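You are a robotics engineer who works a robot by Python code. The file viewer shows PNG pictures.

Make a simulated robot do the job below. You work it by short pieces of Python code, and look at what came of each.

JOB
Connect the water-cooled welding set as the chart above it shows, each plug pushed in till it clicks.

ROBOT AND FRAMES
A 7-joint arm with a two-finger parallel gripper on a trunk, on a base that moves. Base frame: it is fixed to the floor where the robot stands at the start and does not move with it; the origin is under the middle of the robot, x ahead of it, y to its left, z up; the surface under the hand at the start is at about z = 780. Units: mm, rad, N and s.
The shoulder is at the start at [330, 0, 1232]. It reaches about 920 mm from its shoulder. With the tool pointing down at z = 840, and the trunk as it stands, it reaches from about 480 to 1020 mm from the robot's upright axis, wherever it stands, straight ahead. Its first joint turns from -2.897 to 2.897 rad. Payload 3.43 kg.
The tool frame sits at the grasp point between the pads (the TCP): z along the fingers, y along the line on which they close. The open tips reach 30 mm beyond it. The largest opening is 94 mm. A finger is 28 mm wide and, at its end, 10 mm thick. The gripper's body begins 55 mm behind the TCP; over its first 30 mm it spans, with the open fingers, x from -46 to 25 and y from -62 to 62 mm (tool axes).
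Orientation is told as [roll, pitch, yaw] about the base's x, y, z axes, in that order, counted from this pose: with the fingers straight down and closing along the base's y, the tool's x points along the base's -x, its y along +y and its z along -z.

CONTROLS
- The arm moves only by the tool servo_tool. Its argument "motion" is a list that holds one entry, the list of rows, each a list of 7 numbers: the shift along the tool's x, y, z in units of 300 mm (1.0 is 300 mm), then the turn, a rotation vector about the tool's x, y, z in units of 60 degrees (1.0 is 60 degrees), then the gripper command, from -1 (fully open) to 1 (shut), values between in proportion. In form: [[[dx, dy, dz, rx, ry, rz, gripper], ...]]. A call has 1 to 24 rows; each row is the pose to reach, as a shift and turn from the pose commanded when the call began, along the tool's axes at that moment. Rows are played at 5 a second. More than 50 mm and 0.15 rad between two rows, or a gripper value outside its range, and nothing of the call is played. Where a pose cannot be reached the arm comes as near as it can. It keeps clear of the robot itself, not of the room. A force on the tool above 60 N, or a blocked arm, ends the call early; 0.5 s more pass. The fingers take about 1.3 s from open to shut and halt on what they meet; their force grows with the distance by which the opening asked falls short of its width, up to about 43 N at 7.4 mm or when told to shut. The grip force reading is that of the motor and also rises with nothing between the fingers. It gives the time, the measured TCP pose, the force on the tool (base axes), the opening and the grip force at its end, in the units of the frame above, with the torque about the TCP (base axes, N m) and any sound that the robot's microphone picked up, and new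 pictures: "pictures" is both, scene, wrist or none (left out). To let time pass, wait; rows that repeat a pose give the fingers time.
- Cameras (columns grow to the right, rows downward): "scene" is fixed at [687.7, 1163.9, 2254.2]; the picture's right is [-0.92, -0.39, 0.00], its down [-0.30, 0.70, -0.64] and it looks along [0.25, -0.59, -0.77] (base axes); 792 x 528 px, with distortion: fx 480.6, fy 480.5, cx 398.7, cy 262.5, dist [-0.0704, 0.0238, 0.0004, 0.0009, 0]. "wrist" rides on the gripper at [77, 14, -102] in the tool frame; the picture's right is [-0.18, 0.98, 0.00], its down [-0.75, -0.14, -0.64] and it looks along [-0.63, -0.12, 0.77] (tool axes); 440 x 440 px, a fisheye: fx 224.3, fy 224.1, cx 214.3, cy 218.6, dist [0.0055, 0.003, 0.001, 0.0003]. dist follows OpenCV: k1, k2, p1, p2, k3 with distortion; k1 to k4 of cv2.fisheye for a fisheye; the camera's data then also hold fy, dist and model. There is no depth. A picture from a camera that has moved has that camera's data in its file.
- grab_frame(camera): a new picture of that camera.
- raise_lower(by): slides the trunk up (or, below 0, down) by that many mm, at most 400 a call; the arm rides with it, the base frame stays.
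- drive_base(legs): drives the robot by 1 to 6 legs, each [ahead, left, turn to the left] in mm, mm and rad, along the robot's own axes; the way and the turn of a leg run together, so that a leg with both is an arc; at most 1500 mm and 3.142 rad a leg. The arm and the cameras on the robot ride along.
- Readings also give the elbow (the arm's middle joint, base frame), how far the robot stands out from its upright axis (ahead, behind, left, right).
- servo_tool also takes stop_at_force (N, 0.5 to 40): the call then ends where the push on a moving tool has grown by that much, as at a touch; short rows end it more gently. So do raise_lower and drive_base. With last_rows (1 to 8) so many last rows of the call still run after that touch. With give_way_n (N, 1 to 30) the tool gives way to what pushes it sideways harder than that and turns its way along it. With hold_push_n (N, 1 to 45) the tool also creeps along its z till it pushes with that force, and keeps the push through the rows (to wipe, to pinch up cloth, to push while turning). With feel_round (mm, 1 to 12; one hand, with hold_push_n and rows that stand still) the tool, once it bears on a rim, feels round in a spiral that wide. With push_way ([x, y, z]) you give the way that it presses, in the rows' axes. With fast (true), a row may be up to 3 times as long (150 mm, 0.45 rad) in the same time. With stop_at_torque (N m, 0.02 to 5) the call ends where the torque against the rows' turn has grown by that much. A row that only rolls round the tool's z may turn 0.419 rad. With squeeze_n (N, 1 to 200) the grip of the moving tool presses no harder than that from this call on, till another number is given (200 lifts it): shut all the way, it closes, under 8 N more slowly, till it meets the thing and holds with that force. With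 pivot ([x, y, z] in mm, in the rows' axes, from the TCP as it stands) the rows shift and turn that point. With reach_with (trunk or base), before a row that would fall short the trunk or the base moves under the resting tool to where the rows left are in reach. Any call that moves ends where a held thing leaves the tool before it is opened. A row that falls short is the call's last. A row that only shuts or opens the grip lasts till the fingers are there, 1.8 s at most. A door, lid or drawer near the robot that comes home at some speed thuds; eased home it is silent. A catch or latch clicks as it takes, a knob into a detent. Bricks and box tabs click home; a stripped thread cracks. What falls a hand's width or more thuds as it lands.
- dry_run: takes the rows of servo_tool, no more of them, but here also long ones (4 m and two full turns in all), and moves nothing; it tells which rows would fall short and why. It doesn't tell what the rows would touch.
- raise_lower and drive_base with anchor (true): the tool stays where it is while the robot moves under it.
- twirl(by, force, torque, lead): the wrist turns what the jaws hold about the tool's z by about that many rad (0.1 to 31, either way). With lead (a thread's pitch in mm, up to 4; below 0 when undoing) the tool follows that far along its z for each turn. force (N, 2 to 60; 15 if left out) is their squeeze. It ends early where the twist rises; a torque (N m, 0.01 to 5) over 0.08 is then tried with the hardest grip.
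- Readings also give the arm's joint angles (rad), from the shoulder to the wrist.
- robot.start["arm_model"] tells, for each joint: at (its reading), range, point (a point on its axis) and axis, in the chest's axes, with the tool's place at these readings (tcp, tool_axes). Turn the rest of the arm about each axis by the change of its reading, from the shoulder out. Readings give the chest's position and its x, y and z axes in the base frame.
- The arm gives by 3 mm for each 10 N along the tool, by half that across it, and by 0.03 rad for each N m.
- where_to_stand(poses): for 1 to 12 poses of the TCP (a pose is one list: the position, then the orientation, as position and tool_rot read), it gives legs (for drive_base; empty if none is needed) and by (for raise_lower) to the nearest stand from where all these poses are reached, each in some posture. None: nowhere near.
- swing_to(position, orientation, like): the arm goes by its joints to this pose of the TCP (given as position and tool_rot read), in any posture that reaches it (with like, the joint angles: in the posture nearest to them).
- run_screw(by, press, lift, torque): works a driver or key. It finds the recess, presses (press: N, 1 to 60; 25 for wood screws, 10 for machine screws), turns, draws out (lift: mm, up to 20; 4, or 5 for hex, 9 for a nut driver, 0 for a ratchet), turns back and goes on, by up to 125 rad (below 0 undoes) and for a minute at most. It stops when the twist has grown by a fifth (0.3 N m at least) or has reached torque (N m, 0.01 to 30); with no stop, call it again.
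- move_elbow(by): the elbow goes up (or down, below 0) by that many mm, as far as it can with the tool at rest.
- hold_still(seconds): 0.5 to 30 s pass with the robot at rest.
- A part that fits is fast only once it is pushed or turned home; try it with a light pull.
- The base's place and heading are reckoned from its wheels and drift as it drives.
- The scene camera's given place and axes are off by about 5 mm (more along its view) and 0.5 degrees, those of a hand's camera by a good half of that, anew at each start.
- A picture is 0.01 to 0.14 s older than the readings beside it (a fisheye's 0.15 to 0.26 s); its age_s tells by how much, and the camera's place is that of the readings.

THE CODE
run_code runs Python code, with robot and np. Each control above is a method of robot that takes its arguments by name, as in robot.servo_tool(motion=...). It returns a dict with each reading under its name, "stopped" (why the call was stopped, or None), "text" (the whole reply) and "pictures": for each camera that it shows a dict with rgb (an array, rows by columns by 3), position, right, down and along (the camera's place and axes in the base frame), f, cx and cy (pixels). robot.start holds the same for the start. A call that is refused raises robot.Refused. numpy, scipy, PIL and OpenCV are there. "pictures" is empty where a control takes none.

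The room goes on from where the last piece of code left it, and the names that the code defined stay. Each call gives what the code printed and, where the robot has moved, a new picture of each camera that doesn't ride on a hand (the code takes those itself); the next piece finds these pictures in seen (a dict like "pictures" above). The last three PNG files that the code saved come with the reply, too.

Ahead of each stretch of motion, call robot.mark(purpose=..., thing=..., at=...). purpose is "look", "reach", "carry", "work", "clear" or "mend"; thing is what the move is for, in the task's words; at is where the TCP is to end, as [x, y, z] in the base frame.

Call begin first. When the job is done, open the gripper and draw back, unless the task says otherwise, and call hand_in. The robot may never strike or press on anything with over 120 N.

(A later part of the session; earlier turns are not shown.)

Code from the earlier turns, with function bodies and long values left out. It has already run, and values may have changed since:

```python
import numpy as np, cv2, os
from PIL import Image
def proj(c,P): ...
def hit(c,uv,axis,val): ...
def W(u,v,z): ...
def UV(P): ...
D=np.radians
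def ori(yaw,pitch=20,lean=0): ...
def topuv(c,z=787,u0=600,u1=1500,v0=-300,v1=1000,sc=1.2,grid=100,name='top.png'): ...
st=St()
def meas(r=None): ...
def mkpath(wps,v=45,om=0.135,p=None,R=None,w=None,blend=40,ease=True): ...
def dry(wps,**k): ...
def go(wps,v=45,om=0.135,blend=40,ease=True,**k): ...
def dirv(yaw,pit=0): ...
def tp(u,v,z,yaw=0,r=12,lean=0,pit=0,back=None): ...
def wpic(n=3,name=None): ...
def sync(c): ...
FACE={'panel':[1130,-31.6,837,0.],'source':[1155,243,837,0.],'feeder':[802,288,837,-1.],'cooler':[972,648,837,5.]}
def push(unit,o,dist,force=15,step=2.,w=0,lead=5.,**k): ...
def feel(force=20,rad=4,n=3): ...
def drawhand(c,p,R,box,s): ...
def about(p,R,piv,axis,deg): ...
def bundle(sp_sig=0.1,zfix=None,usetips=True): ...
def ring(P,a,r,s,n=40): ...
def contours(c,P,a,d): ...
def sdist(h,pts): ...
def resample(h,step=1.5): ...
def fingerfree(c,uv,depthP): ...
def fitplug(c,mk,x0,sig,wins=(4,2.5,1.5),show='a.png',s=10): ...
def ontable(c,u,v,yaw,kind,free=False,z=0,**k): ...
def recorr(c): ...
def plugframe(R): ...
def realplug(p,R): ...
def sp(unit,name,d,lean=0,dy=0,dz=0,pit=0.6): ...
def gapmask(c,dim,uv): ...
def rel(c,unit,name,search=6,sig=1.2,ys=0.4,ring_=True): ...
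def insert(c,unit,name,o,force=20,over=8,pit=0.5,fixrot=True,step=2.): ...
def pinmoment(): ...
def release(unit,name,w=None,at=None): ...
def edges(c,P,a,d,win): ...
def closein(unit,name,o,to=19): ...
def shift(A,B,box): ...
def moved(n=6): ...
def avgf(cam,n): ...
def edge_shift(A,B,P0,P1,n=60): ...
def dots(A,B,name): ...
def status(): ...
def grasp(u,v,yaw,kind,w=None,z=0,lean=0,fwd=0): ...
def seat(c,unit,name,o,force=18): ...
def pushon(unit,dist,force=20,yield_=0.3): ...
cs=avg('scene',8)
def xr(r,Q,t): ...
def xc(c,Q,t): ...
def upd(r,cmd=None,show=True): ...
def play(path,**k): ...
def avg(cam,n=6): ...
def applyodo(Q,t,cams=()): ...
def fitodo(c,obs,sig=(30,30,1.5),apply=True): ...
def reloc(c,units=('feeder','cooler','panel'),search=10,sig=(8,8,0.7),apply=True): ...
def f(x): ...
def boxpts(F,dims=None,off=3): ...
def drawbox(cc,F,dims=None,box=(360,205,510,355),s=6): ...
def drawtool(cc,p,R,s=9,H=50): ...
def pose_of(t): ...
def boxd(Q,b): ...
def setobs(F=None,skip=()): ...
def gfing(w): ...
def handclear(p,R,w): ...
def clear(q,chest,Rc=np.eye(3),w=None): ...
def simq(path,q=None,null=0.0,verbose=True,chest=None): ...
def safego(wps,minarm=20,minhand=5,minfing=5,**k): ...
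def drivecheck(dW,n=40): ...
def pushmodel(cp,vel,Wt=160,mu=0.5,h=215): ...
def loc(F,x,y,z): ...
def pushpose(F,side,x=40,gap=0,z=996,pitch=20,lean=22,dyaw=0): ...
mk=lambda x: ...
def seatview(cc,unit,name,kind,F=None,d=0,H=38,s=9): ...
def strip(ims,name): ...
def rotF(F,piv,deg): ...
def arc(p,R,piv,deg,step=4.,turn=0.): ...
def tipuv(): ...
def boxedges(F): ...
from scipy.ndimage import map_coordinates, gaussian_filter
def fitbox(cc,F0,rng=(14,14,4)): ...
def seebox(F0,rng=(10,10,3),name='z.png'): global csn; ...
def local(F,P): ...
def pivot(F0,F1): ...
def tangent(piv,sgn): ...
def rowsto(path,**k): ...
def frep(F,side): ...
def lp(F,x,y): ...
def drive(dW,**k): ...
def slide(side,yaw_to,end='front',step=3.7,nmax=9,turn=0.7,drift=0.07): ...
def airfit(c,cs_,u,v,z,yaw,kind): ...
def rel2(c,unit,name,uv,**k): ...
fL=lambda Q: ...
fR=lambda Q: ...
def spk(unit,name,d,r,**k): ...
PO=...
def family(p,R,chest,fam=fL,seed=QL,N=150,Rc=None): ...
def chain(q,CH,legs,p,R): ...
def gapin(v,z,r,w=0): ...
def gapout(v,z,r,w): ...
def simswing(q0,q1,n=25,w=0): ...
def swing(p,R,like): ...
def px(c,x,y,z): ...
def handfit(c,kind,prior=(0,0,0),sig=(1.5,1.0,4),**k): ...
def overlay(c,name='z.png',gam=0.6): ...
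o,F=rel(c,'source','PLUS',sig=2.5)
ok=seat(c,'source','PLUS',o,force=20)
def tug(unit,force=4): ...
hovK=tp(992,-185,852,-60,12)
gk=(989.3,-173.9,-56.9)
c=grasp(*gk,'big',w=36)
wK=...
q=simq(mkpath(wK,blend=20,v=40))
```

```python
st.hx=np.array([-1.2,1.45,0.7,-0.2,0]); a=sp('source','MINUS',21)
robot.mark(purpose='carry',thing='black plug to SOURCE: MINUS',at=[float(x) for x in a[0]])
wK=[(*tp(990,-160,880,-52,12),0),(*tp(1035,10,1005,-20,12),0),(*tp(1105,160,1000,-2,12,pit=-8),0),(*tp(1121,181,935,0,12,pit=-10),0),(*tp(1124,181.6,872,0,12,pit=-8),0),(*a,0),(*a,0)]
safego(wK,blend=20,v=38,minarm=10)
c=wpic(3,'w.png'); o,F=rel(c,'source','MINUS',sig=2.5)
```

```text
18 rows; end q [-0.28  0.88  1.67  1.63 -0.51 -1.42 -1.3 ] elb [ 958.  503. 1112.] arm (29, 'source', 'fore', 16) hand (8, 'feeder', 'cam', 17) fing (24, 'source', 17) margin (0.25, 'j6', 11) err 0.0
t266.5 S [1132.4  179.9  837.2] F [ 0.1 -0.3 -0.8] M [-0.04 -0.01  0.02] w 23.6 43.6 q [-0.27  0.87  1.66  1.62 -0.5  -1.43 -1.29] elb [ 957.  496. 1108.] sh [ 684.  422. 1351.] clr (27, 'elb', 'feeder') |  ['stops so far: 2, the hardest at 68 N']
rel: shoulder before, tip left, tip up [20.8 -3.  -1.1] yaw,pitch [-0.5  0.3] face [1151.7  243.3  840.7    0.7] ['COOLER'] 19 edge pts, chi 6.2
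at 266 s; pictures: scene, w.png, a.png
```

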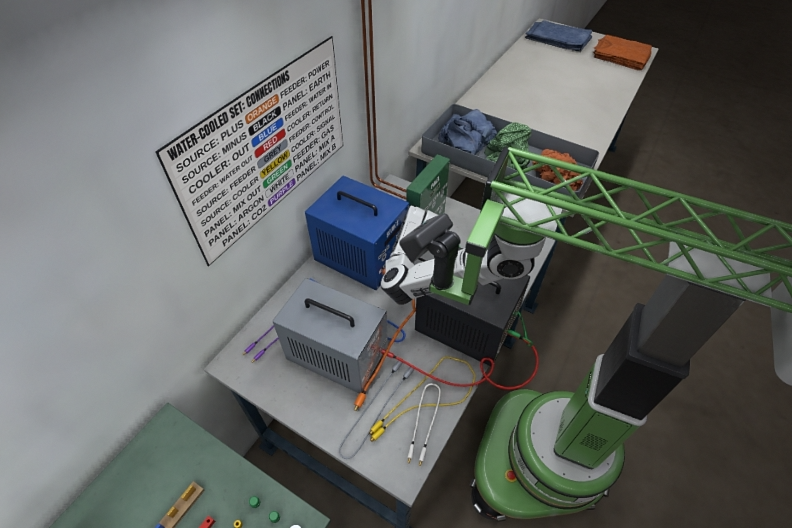

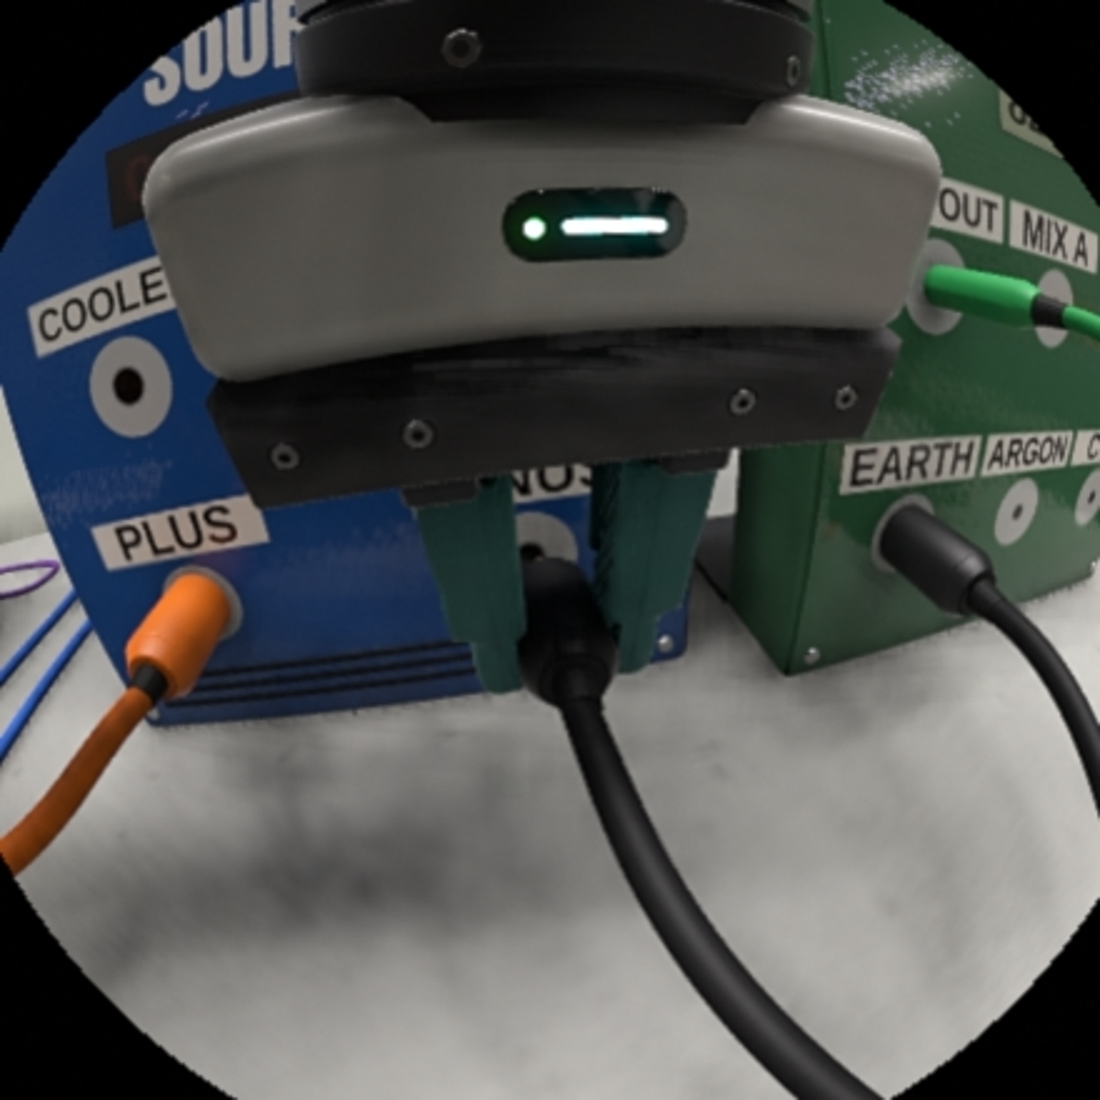

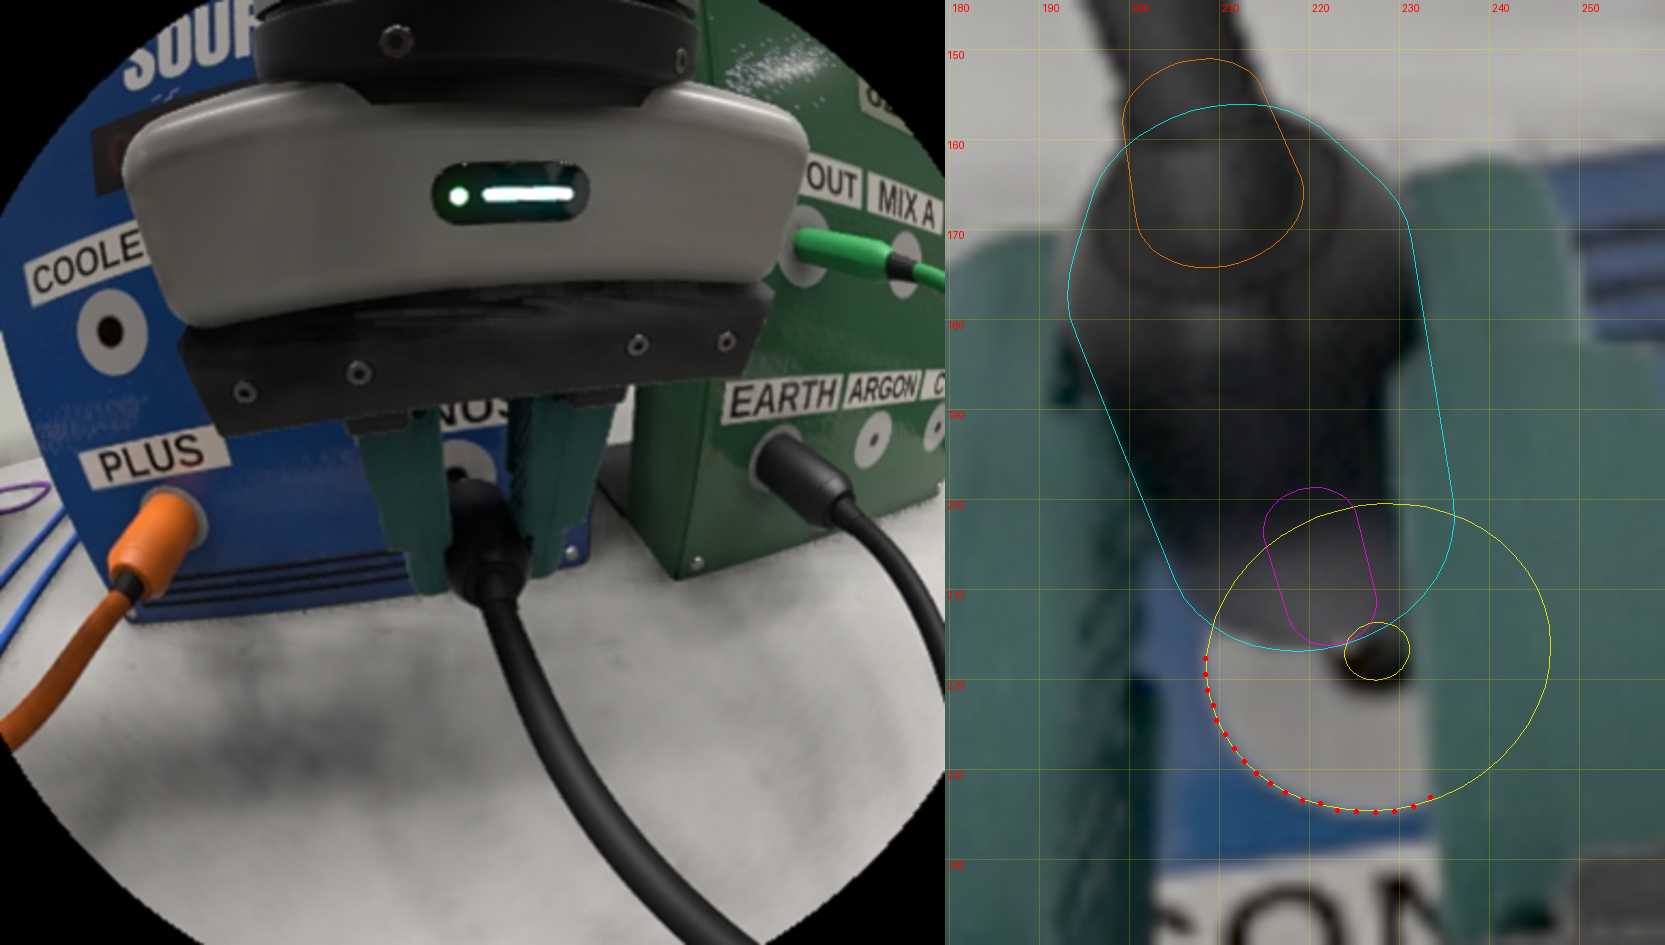

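```python
ok=seat(c,'source','MINUS',o,force=20); print(ok)
```

```text
t269.6 S [1154.5  183.4  838.4] F [-13.8  -1.5   0.7] M [-0.07  0.2   0.08] w 23.6 42.8 q [-0.26  0.89  1.63  1.56 -0.54 -1.39 -1.24] elb [ 961.  503. 1117.] sh [ 683.  422. 1350.] clr (8, 'fore', 'source') |  ['heard: snap', 'stops so far: 2, the hardest at 68 N']
SNAP
t270.4 S [1153.5  184.1  839.2] F [ 2.3 -5.9  0. ] M [-0.12 -0.02 -0.04] w 23.6 43.1 q [-0.26  0.89  1.63  1.57 -0.52 -1.39 -1.24] elb [ 959.  501. 1113.] sh [ 684.  422. 1350.] clr (11, 'fore', 'source') |  ['mean force: [1.29, -5.69, -0.59]', 'stops so far: 2, the hardest at 68 N']
   pull 2.1 N, hand moved 1.4
True
at 270 s; pictures: scene
```

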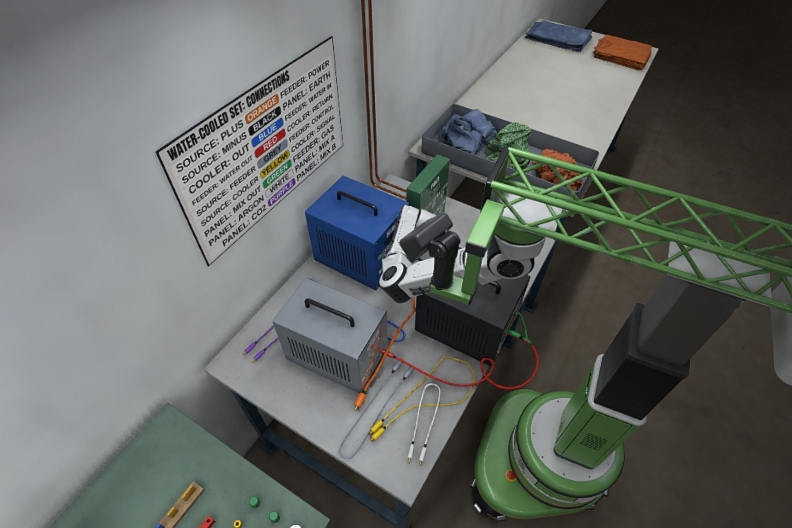

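```python
release('source','MINUS',w=35); st.hx=np.zeros(5); st.held=0; setobs()
csn=avg('scene',8); im=topuv(csn,792,760,1060,480,960,3.2,50,'top.png')
# orange length from the first picture
def trace(cc,pts,z,col,hw=7):
    from scipy.interpolate import splprep,splev
    P=np.array(pts,float)
    for it in range(3):
        tck,_=splprep(P.T,s=0 if it==0 else len(P)*0.5,k=3); t=np.linspace(0,1,80); X=np.array(splev(t,tck)).T; dX=np.array(splev(t,tck,der=1)).T; N=np.c_[-dX[:,1],dX[:,0]]/np.linalg.norm(dX,axis=1)[:,None]; s=np.linspace(-hw,hw,29); out=[]
        for x,nn in zip(X,N):
            uv=proj(cc,np.array([W(*(x+nn*k),z) for k in s])); rgb=np.stack([map_coordinates(cc['rgb'][...,k].astype(float),uv[:,::-1].T,order=1) for k in range(3)],1); w=np.clip(col(rgb),0,None)**2+1e-6; out.append(x+nn*(w@s)/w.sum())
        P=np.array(out)
    tck,_=splprep(P.T,s=len(P)*0.5); X=np.array(splev(np.linspace(0,1,300),tck)).T; return X,np.linalg.norm(np.diff(X,axis=0),axis=1).sum()
X,L=trace(cs,[(1103,889),(1000,906),(900,918),(840,920),(812,895),(825,866),(900,855),(1000,848),(1100,842)],785,lambda c:c[:,0]-c[:,2]-20); print('orange length',L)
def rp(u,v,z,h,r=12,lean=0,pitch=15,along=20):
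    "hand turned round on a plug whose shoulder is at u,v,z and whose heading is h"
    R=ori(h-180,pitch,lean); g=W(u,v,z)-dirv(h)*along; return g-R@[0,0,(34.6-r)/np.cos(D(pitch))-(22-pitch)*0.2],R
for lean in(0,15,25): print(lean,handclear(*rp(940,790,792,85,lean=lean),36))
```

```text
t272.1 S [1153.8  184.2  838.8] F [-0.5 -0.2  0.9] M [0.03 0.   0.  ] w 34.3 0.0 q [-0.26  0.88  1.63  1.57 -0.52 -1.39 -1.24] elb [ 960.  499. 1113.] sh [ 684.  422. 1350.] clr (11, 'fore', 'source') |  ['mean force: [-0.77, -0.38, -0.21]', 'stops so far: 2, the hardest at 68 N']
orange length 607.7238035295804
0 {'body': (-10, 'cooler'), 'cam': (108, 'cooler'), 'fing': (5, 'cooler')}
15 {'body': (-6, 'cooler'), 'cam': (115, 'cooler'), 'fing': (5, 'cooler')}
25 {'body': (4, 'cooler'), 'cam': (122, 'cooler'), 'fing': (5, 'cooler')}
at 272 s; pictures: scene, top.png
```

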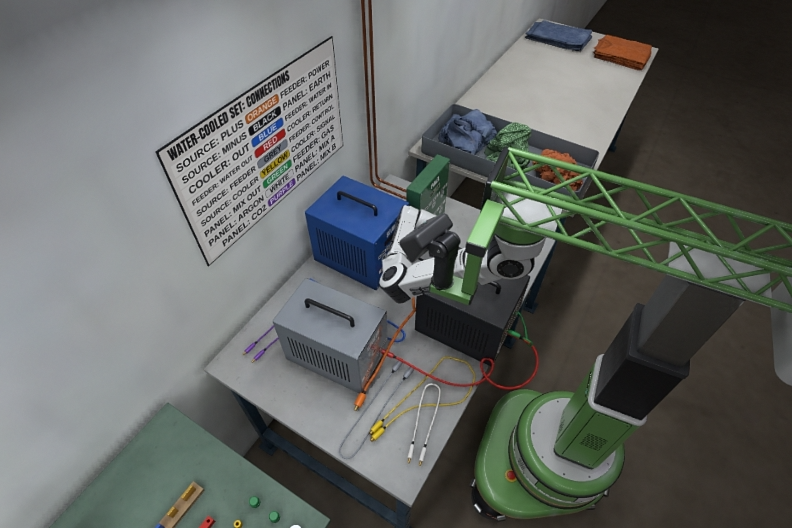

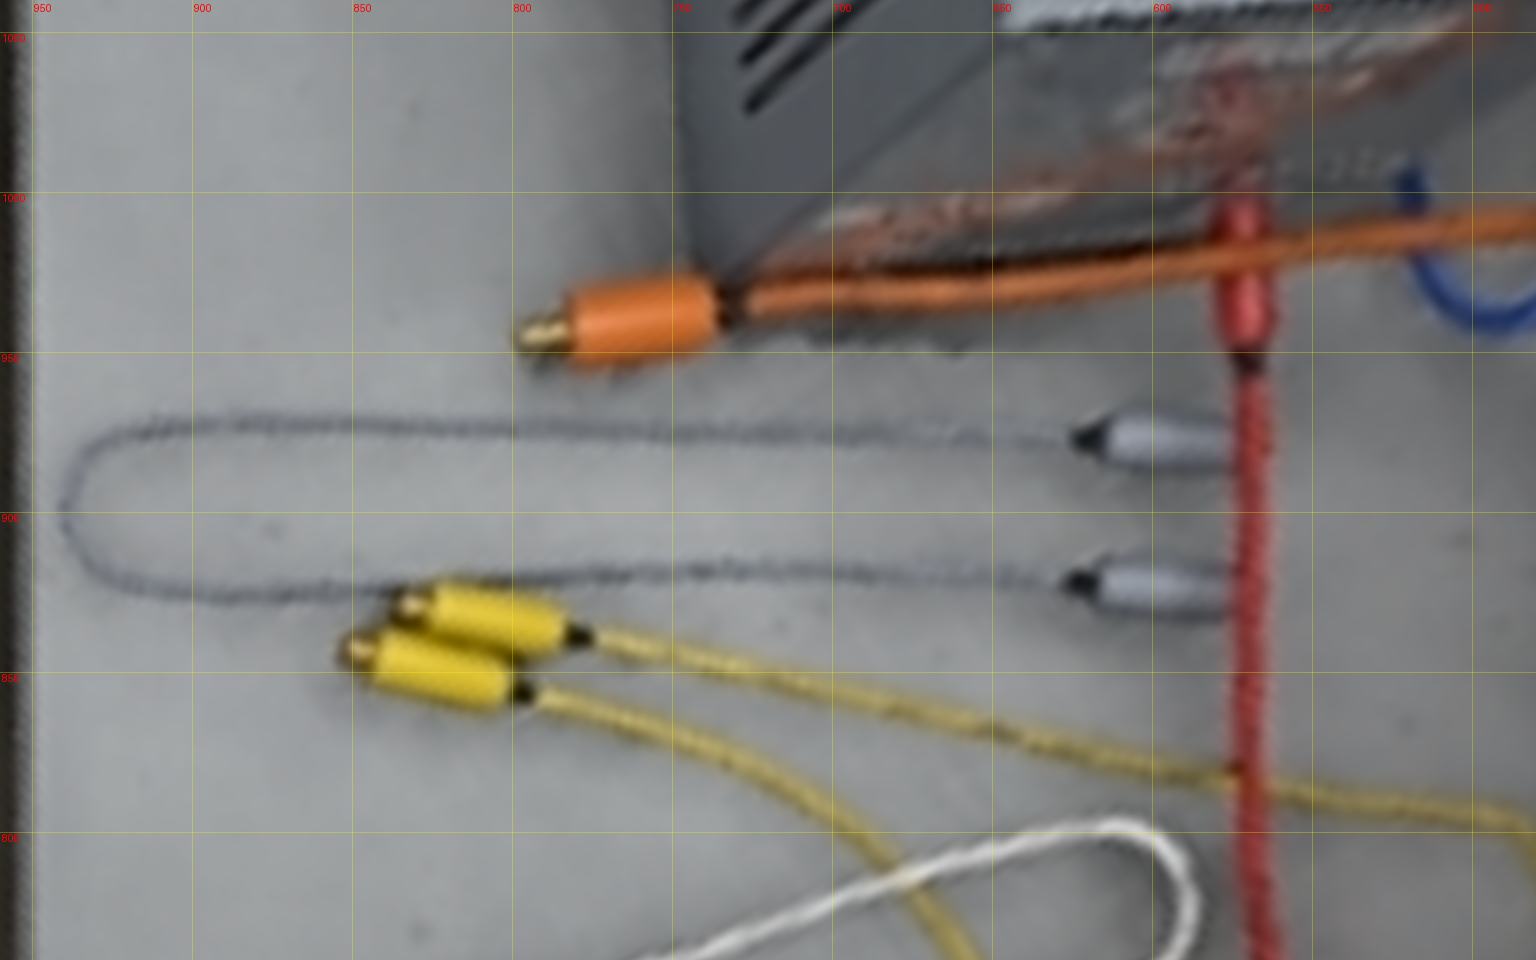

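```python
def rp(u,v,z,h,r=12,lean=0,pitch=25,along=14):
    R=ori(h-180,pitch,lean); low=30*np.cos(D(pitch))+14*np.sin(D(pitch)); dz=low-(r-1.0)
    return W(u,v,z)-dirv(h)*(along-dz*np.tan(D(pitch)))+[0,0,dz],R
gB=rp(951,783,792,97); hovB=rp(948,790,860,97); print(handclear(*gB,30),UV(gB[0]))
toB=[(*tp(1140,182,890,0,12),35),(*tp(1128,215,985,0,12,pit=-4),35),(*tp(1085,400,1050,-15,12),32),(*tp(960,620,1075,-50,12),30),(*rp(935,800,960,100),30),(*hovB,30)]
path=mkpath(toB,blend=25); q=simq(path); q=simq(mkpath([(*gB,30)],p=hovB[0],R=hovB[1],w=30),q)
st.held=24
carry=[(*rp(925,790,880,97),0),(*rp(915,690,1060,100),0),(*rp(1040,500,1130,110),0),(*rp(1100,290,1140,125),0),(*rp(1040,60,1120,155),0),(*rp(880,-20,990,182),0),(*rp(745,10,830,190),0),(*rp(735,10,792,190),0)]
p,R=gB
for w_ in carry:
    q=simq(mkpath([w_],p=p,R=R,w=0),q); p,R=w_[:2]
st.held=0
```

```text
{'body': (15, 'cooler'), 'cam': (127, 'cooler'), 'fing': (8, 'cooler')} [951.44992389 779.33566398 814.10588928]
22 rows; end q [-1.63  1.14  1.85  1.18 -1.67 -1.34  2.05] elb [ 652.  755. 1185.] arm (31, 'source', 'fore', 0) hand (11, 'feeder', 'cam', 2) fing (-8, 'cooler', 17) margin (0.24, 'j4', 9) err 0.0
2 rows; end q [-1.57  1.03  1.87  1.   -1.65 -1.27  2.15] elb [ 677.  737. 1150.] arm (75, 'cooler', 'wristax', 1) hand (15, 'cooler', 'body', 1) fing (8, 'cooler', 1) margin (0.69, 'j3', 1) err 0.0
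4 rows; end q [-1.71  1.17  1.86  1.27 -1.67 -1.36  2.03] elb [ 625.  757. 1196.] arm (77, 'cooler', 'wristax', 0) hand (17, 'cooler', 'body', 0) fing (10, 'cooler', 0) margin (0.64, 'j6', 3) err 0.0
6 rows; end q [-1.85  1.39  1.73  1.89 -1.79 -1.45  1.51] elb [ 571.  770. 1278.] arm (112, 'cooler', 'wristax', 0) hand (3, 'cooler', 'body', 2) fing (7, 'cooler', 2) margin (0.56, 'j6', 5) err 0.0
7 rows; end q [-1.34  1.48  1.59  2.08 -1.74 -1.25  0.65] elb [ 757.  786. 1315.] arm (193, 'ch', 'fore', 3) hand (74, 'ch', 'body', 2) fing (48, 'cooler', 0) margin (0.48, 'j4', 4) err 0.0
6 rows; end q [-0.7   1.59  1.57  2.04 -1.47 -1.14 -0.27] elb [ 959.  674. 1356.] arm (220, 'ch', 'fore', 0) hand (140, 'source', 'body', 4) fing (90, 'source', 5) margin (0.45, 'j4', 1) err 0.0
7 rows; end q [ 0.07  1.62  1.6   1.86 -1.18 -1.44 -1.39] elb [1056.  410. 1367.] arm (243, 'fh', 'upper', 0) hand (125, 'panel', 'body', 5) fing (69, 'panel', 5) margin (0.5, 'j4', 1) err 0.0
6 rows; end q [ 0.58  1.36  1.72  1.68 -0.99 -1.7  -2.19] elb [ 995.  233. 1269.] arm (163, 'fh', 'upper', 5) hand (123, 'panel', 'body', 0) fing (79, 'panel', 0) margin (0.3, 'j6', 5) err 0.0
6 rows; end q [ 0.83  1.05  1.84  1.52 -0.8  -1.67 -2.55] elb [ 903.  192. 1156.] arm (63, 'feeder', 'elb', 5) hand (112, 'feeder', 'body', 5) fing (145, 'feeder', 5) margin (0.3, 'j6', 0) err 0.0
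1 rows; end q [ 0.88  0.99  1.86  1.42 -0.75 -1.61 -2.55] elb [ 884.  191. 1138.] arm (44, 'feeder', 'elb', 0) hand (112, 'feeder', 'body', 0) fing (145, 'feeder', 0) margin (0.4, 'j6', 0) err 0.0
at 272 s; pictures: none, as the robot has not moved
```

```python
toB=[(*tp(1140,182,890,0,12),35),(*tp(1130,215,985,0,12,pit=-5),35),(*tp(1085,400,1060,-15,12),32),(*tp(925,600,1075,-50,12),30),(*rp(900,790,1000,103),30),(*hovB,30)]
robot.mark(purpose='reach',thing='orange lead, second plug',at=[float(x) for x in gB[0]])
safego(toB,blend=25,minarm=10,minfing=3)
c=wpic(3,'w.png'); x,_=ontable(c,951,783,97,'big')
```

```text
23 rows; end q [-1.63  1.13  1.85  1.18 -1.66 -1.34  2.05] elb [ 652.  754. 1184.] arm (31, 'source', 'fore', 0) hand (12, 'feeder', 'cam', 1) fing (3, 'pMINUS', 0) margin (0.2, 'j4', 10) err 0.0
t277.1 S [949.6 754.4 865.9] F [-0.8 -0.2 -0.4] M [ 0.    0.   -0.03] w 29.9 0.1 q [-1.66  1.12  1.82  1.21 -1.63 -1.37  2.03] elb [ 646.  752. 1179.] sh [ 684.  423. 1351.] clr (96, 'wristax', 'cooler') |  ['stops so far: 2, the hardest at 68 N']
on table [950.3 785.4  98.    7.8] rms 0.6
at 277 s; pictures: scene, w.png, a.png
```

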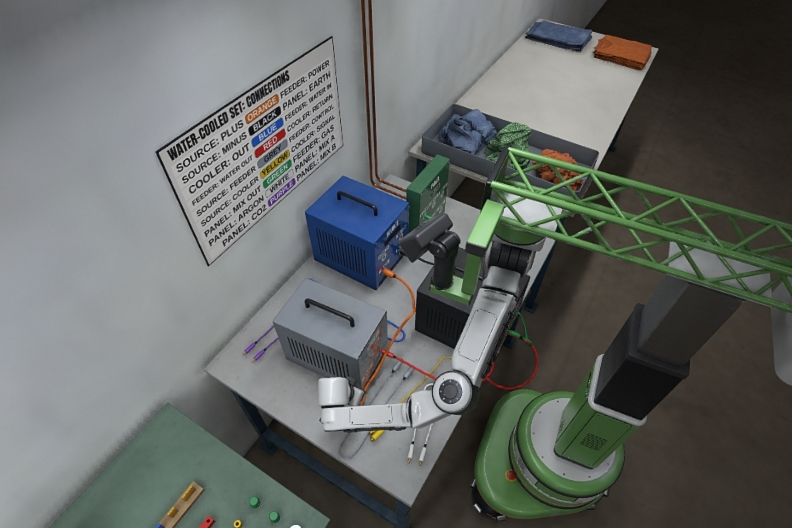

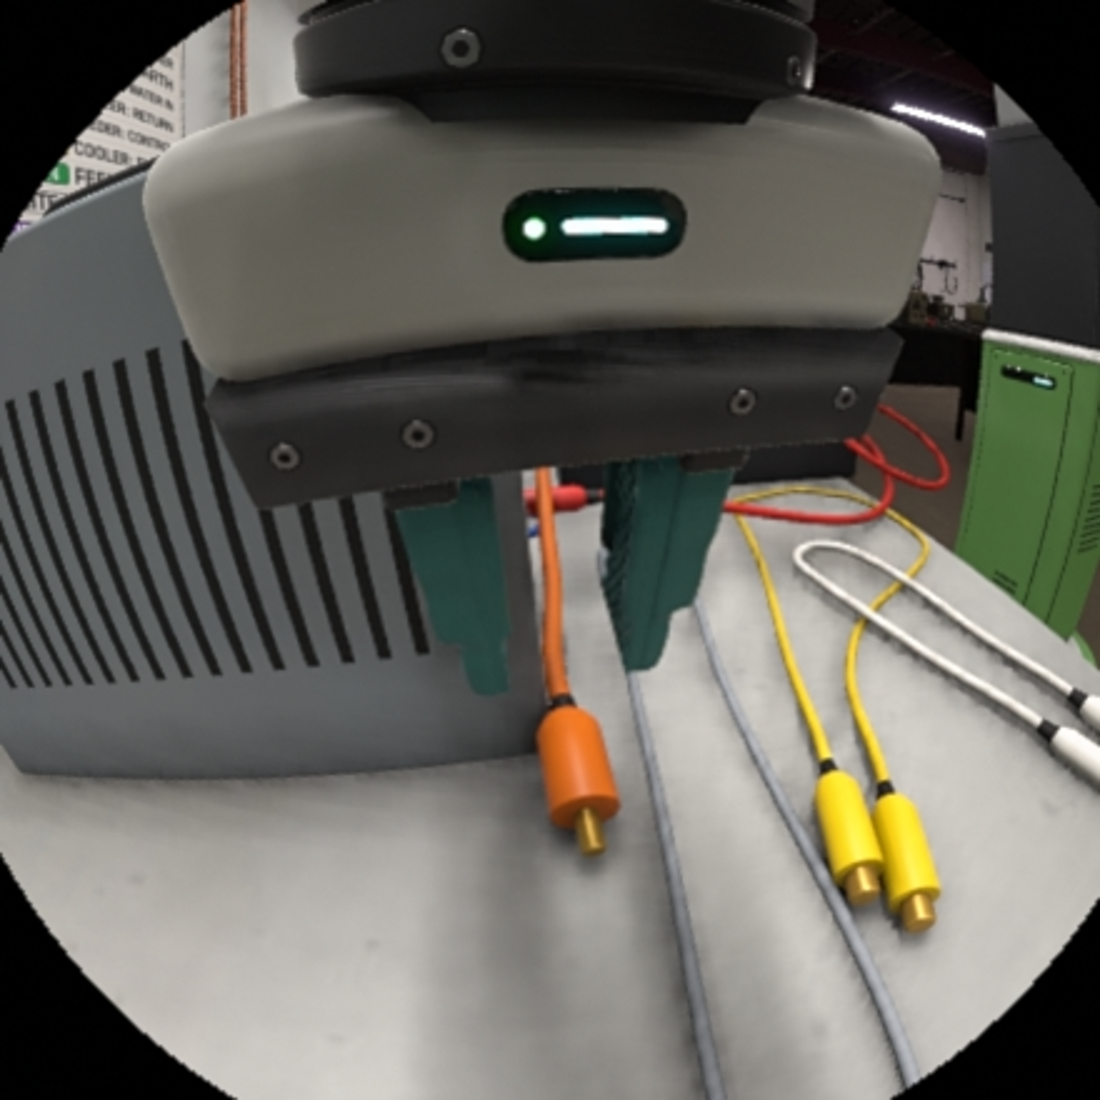

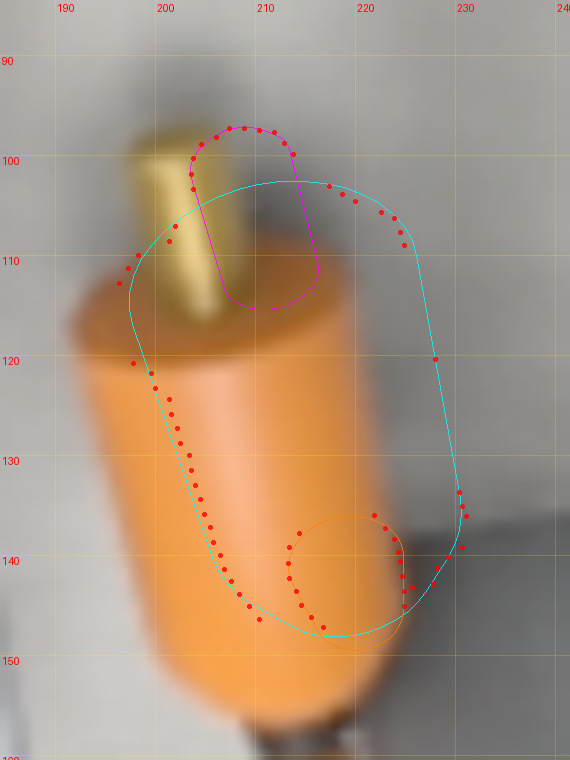

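```python
s=UV(hit(c,np.array([205.5,114.5]),2,792)); print(s)
x,_=ontable(c,s[0],s[1],98,'big')
print('cooler foot',px(c,535,752,780).round(1),px(c,300,778,780).round(1),'grey',px(c,655,780,782.5).round(1),px(c,665,840,782.5).round(1))
cy=c; print('yellow',px(c,860,872,789).round(1),px(c,916,897,789).round(1))
```

```text
[945.09139107 779.415272   792.        ]
on table [944.9 779.   96.5  -8.3] rms 0.59
cooler foot [963.3 735.9 780. ] [1065.5  749.4  780. ] grey [917.1 759.7 782.5] [918.2 788.6 782.5]
yellow [859. 821. 789.] [844.4 836.4 789. ]
at 277 s; pictures: a.png
```

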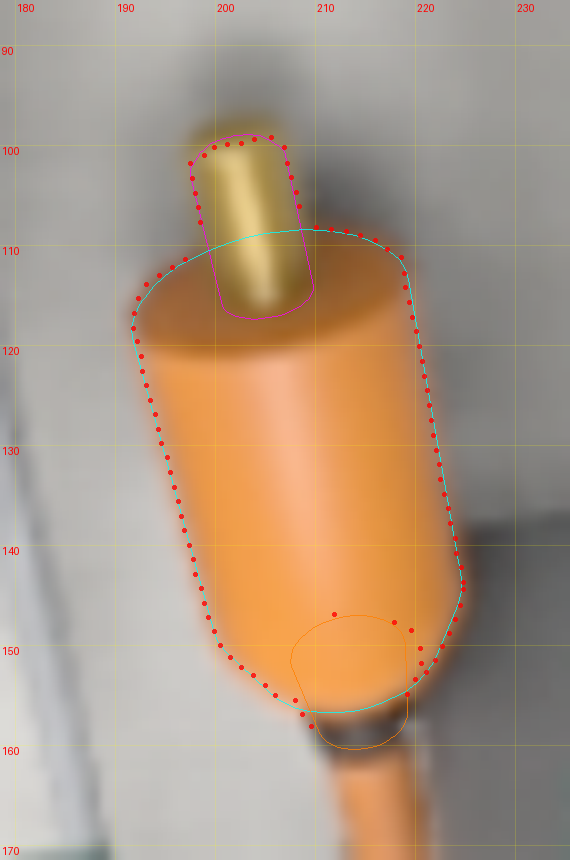

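```python
sync(c); gB=rp(945,779.5,794,96.5,along=15); print(handclear(*gB,29))
go([(gB[0]+W(0,4,28),gB[1],29),(gB[0]+[0,0,6],gB[1],29)],v=28,blend=8)
r=play([(gB[0]+[0,0,dz],gB[1],29) for dz in(3,1,-0.5)],stop_at_force=2.5)
play([(st.p+[0,0,0.5],st.R,0)]*3); st.held=24; c=wpic(3,'w.png')
carry=[(*rp(895,785,890,97),0),(*rp(865,680,1060,100),0),(*rp(1020,500,1135,110),0),(*rp(1100,290,1140,125),0),(*rp(1040,60,1120,155),0),(*rp(880,-20,990,182),0),(*rp(750,10,850,190),0)]
simq(mkpath(carry,blend=35)); dry(carry,blend=35);
```

```text
{'body': (11, 'cooler'), 'cam': (123, 'cooler'), 'fing': (4, 'cooler')}
t278.5 S [948.4 743.5 800.7] F [ 0.2  0.7 -0.1] M [-0.01 -0.02 -0.02] w 29.9 0.1 q [-1.61  1.02  1.85  1.06 -1.59 -1.29  2.12] elb [ 666.  733. 1149.] sh [ 684.  423. 1351.] clr (71, 'wristax', 'cooler') |  ['stops so far: 2, the hardest at 68 N']
t279.6 S [948.4 744.3 793.3] F [ 0.1 -0.1  0.5] M [ 0.01 -0.03  0.03] w 29.9 0.0 q [-1.6   1.01  1.84  1.03 -1.59 -1.29  2.14] elb [ 667.  732. 1146.] sh [ 684.  423. 1351.] clr (73, 'wristax', 'cooler') |  ['stops so far: 2, the hardest at 68 N']
t280.7 S [947.9 745.4 792.5] F [-2.7  1.1  0.4] M [ 0.02  0.03 -0.1 ] w 23.3 42.8 q [-1.6   1.01  1.85  1.03 -1.58 -1.29  2.14] elb [ 668.  734. 1147.] sh [ 684.  424. 1351.] clr (72, 'wristax', 'cooler') |  ['mean force: [-2.29, 1.13, -0.18]', 'stops so far: 2, the hardest at 68 N']
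33 rows; end q [ 0.79  1.02  1.78  1.57 -0.76 -1.75 -2.51] elb [ 909.  204. 1152.] arm (60, 'feeder', 'elb', 32) hand (7, 'cooler', 'body', 3) fing (7, 'cooler', 0) margin (0.24, 'j6', 29) err 0.0
every row is in reach
at 281 s; pictures: scene, w.png
```

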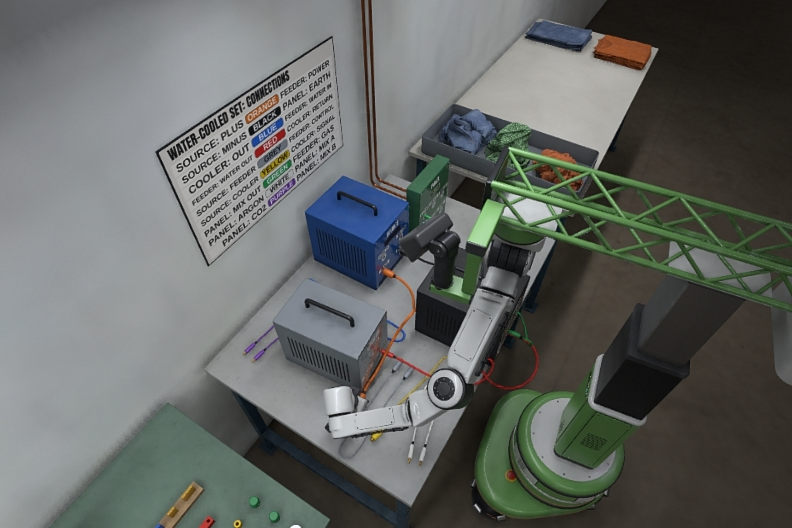

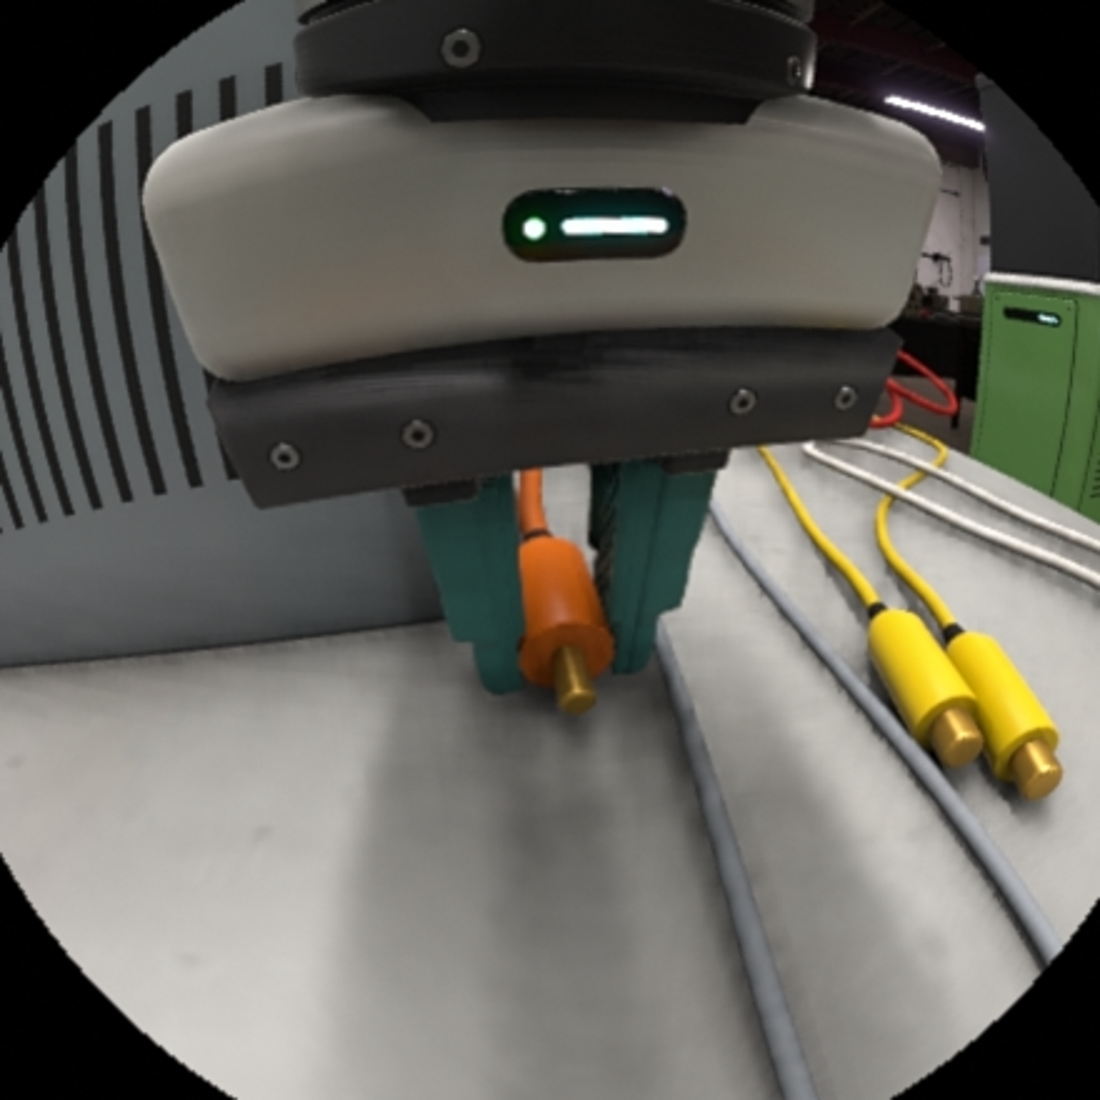

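```python
robot.mark(purpose='carry',thing='orange lead round to the right of the feeder',at=[float(x) for x in rp(735,10,792,190)[0]])
safego(carry[:4],blend=35,v=38,minfing=3)
c=wpic(3,'w.png')
def sview(box=(280,170,600,470),name='s.png'):
    global csn
    csn=avg('scene',4); Image.fromarray(csn['rgb']).crop(box).resize(((box[2]-box[0])*4,(box[3]-box[1])*4),Image.LANCZOS).save(name)
sview()
```

```text
22 rows; end q [-0.7   1.52  1.53  2.04 -1.44 -1.21 -0.26] elb [ 959.  674. 1336.] arm (76, 'cooler', 'wristax', 0) hand (8, 'cooler', 'body', 4) fing (7, 'cooler', 0) margin (0.4, 'j4', 16) err 0.0
t285.7 S [1119.   260.5 1139.6] F [-0.6  0.6 -0.8] M [ 0.12  0.04 -0.05] w 23.3 43.0 q [-0.7   1.42  1.45  2.05 -1.39 -1.32 -0.25] elb [ 957.  668. 1299.] sh [ 683.  422. 1349.] clr (191, 'upper', 'ch') |  ['stops so far: 2, the hardest at 68 N']
at 286 s; pictures: scene, w.png, s.png
```

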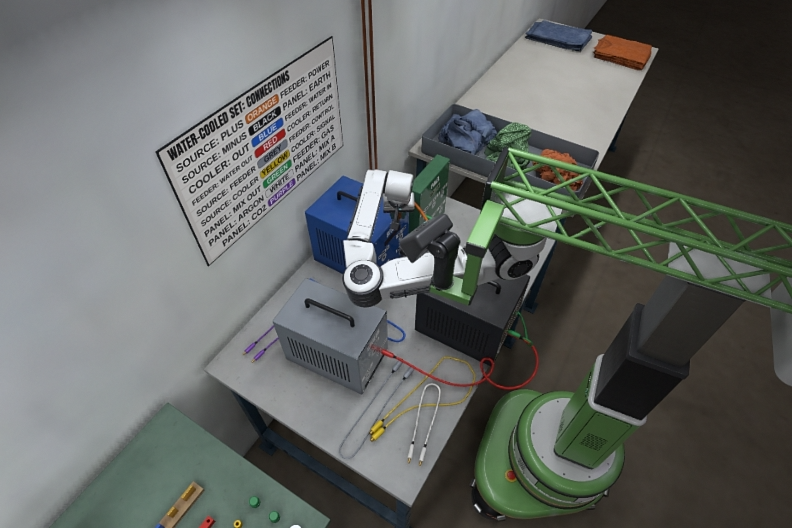

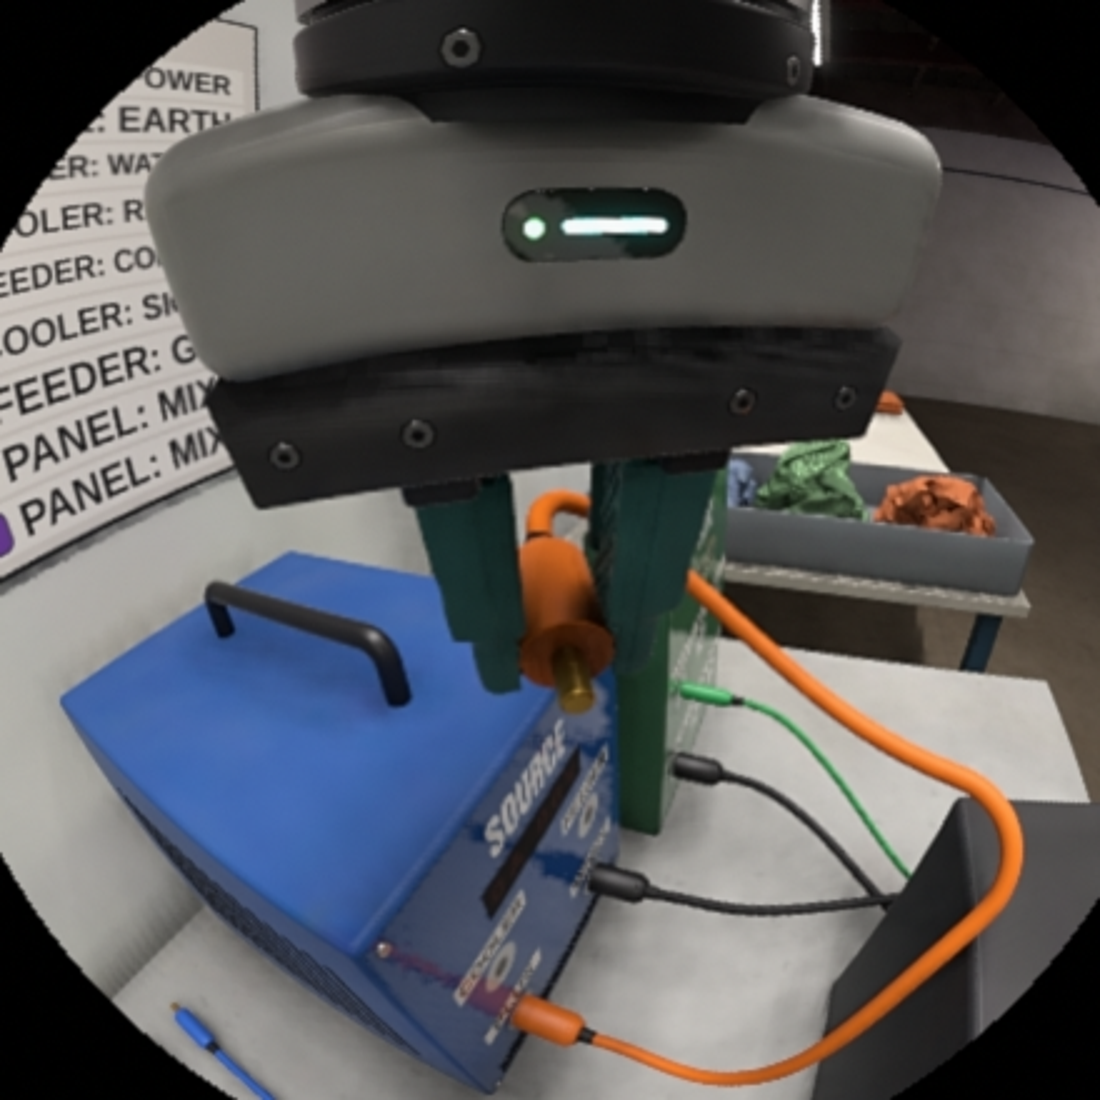

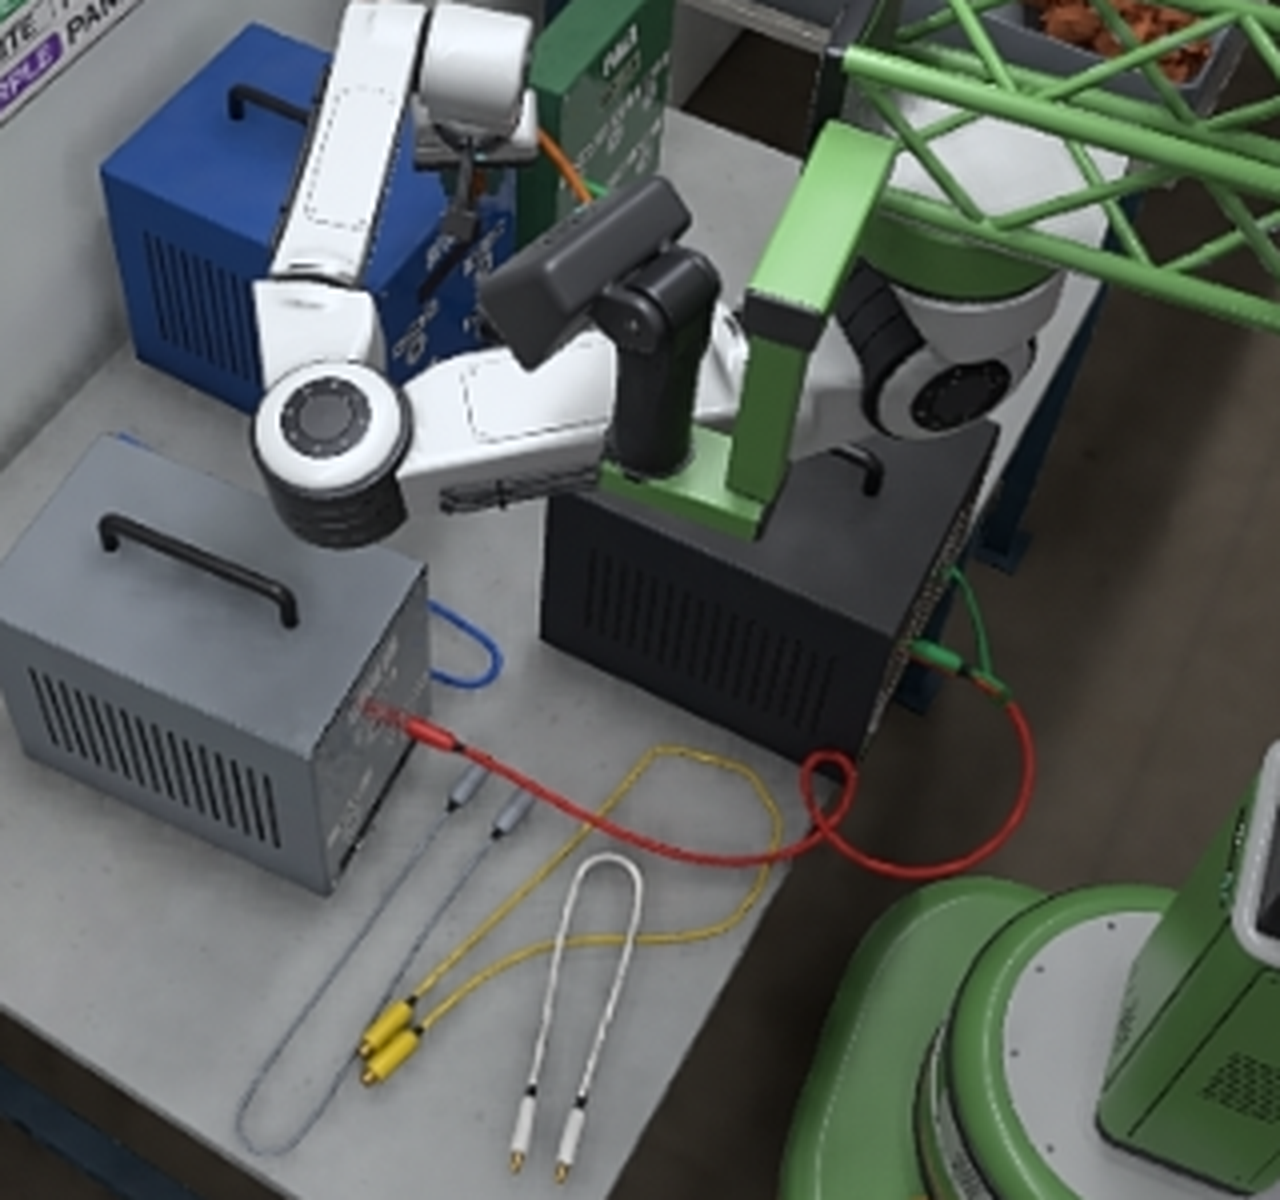

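```python
safego([(*rp(1050,60,1110,155),0),(*rp(960,-45,1020,176),0),(*rp(800,-25,900,188),0)],blend=35,v=38)
c=wpic(3,'w.png'); sview()
```

```text
17 rows; end q [ 0.72  1.05  1.62  1.57 -0.72 -1.82 -2.29] elb [ 930.  214. 1162.] arm (72, 'fh', 'upper', 16) hand (107, 'panel', 'body', 7) fing (57, 'panel', 5) margin (0.19, 'j6', 15) err 0.0
t289.4 S [833.4 -20.  896.9] F [-1.  -0.3 -0.3] M [ 0.02 -0.11  0.04] w 23.3 43.5 q [ 0.73  1.03  1.62  1.57 -0.7  -1.82 -2.28] elb [ 927.  214. 1156.] sh [ 683.  424. 1349.] clr (68, 'upper', 'fh') |  ['stops so far: 2, the hardest at 68 N']
at 289 s; pictures: scene, w.png, s.png
```

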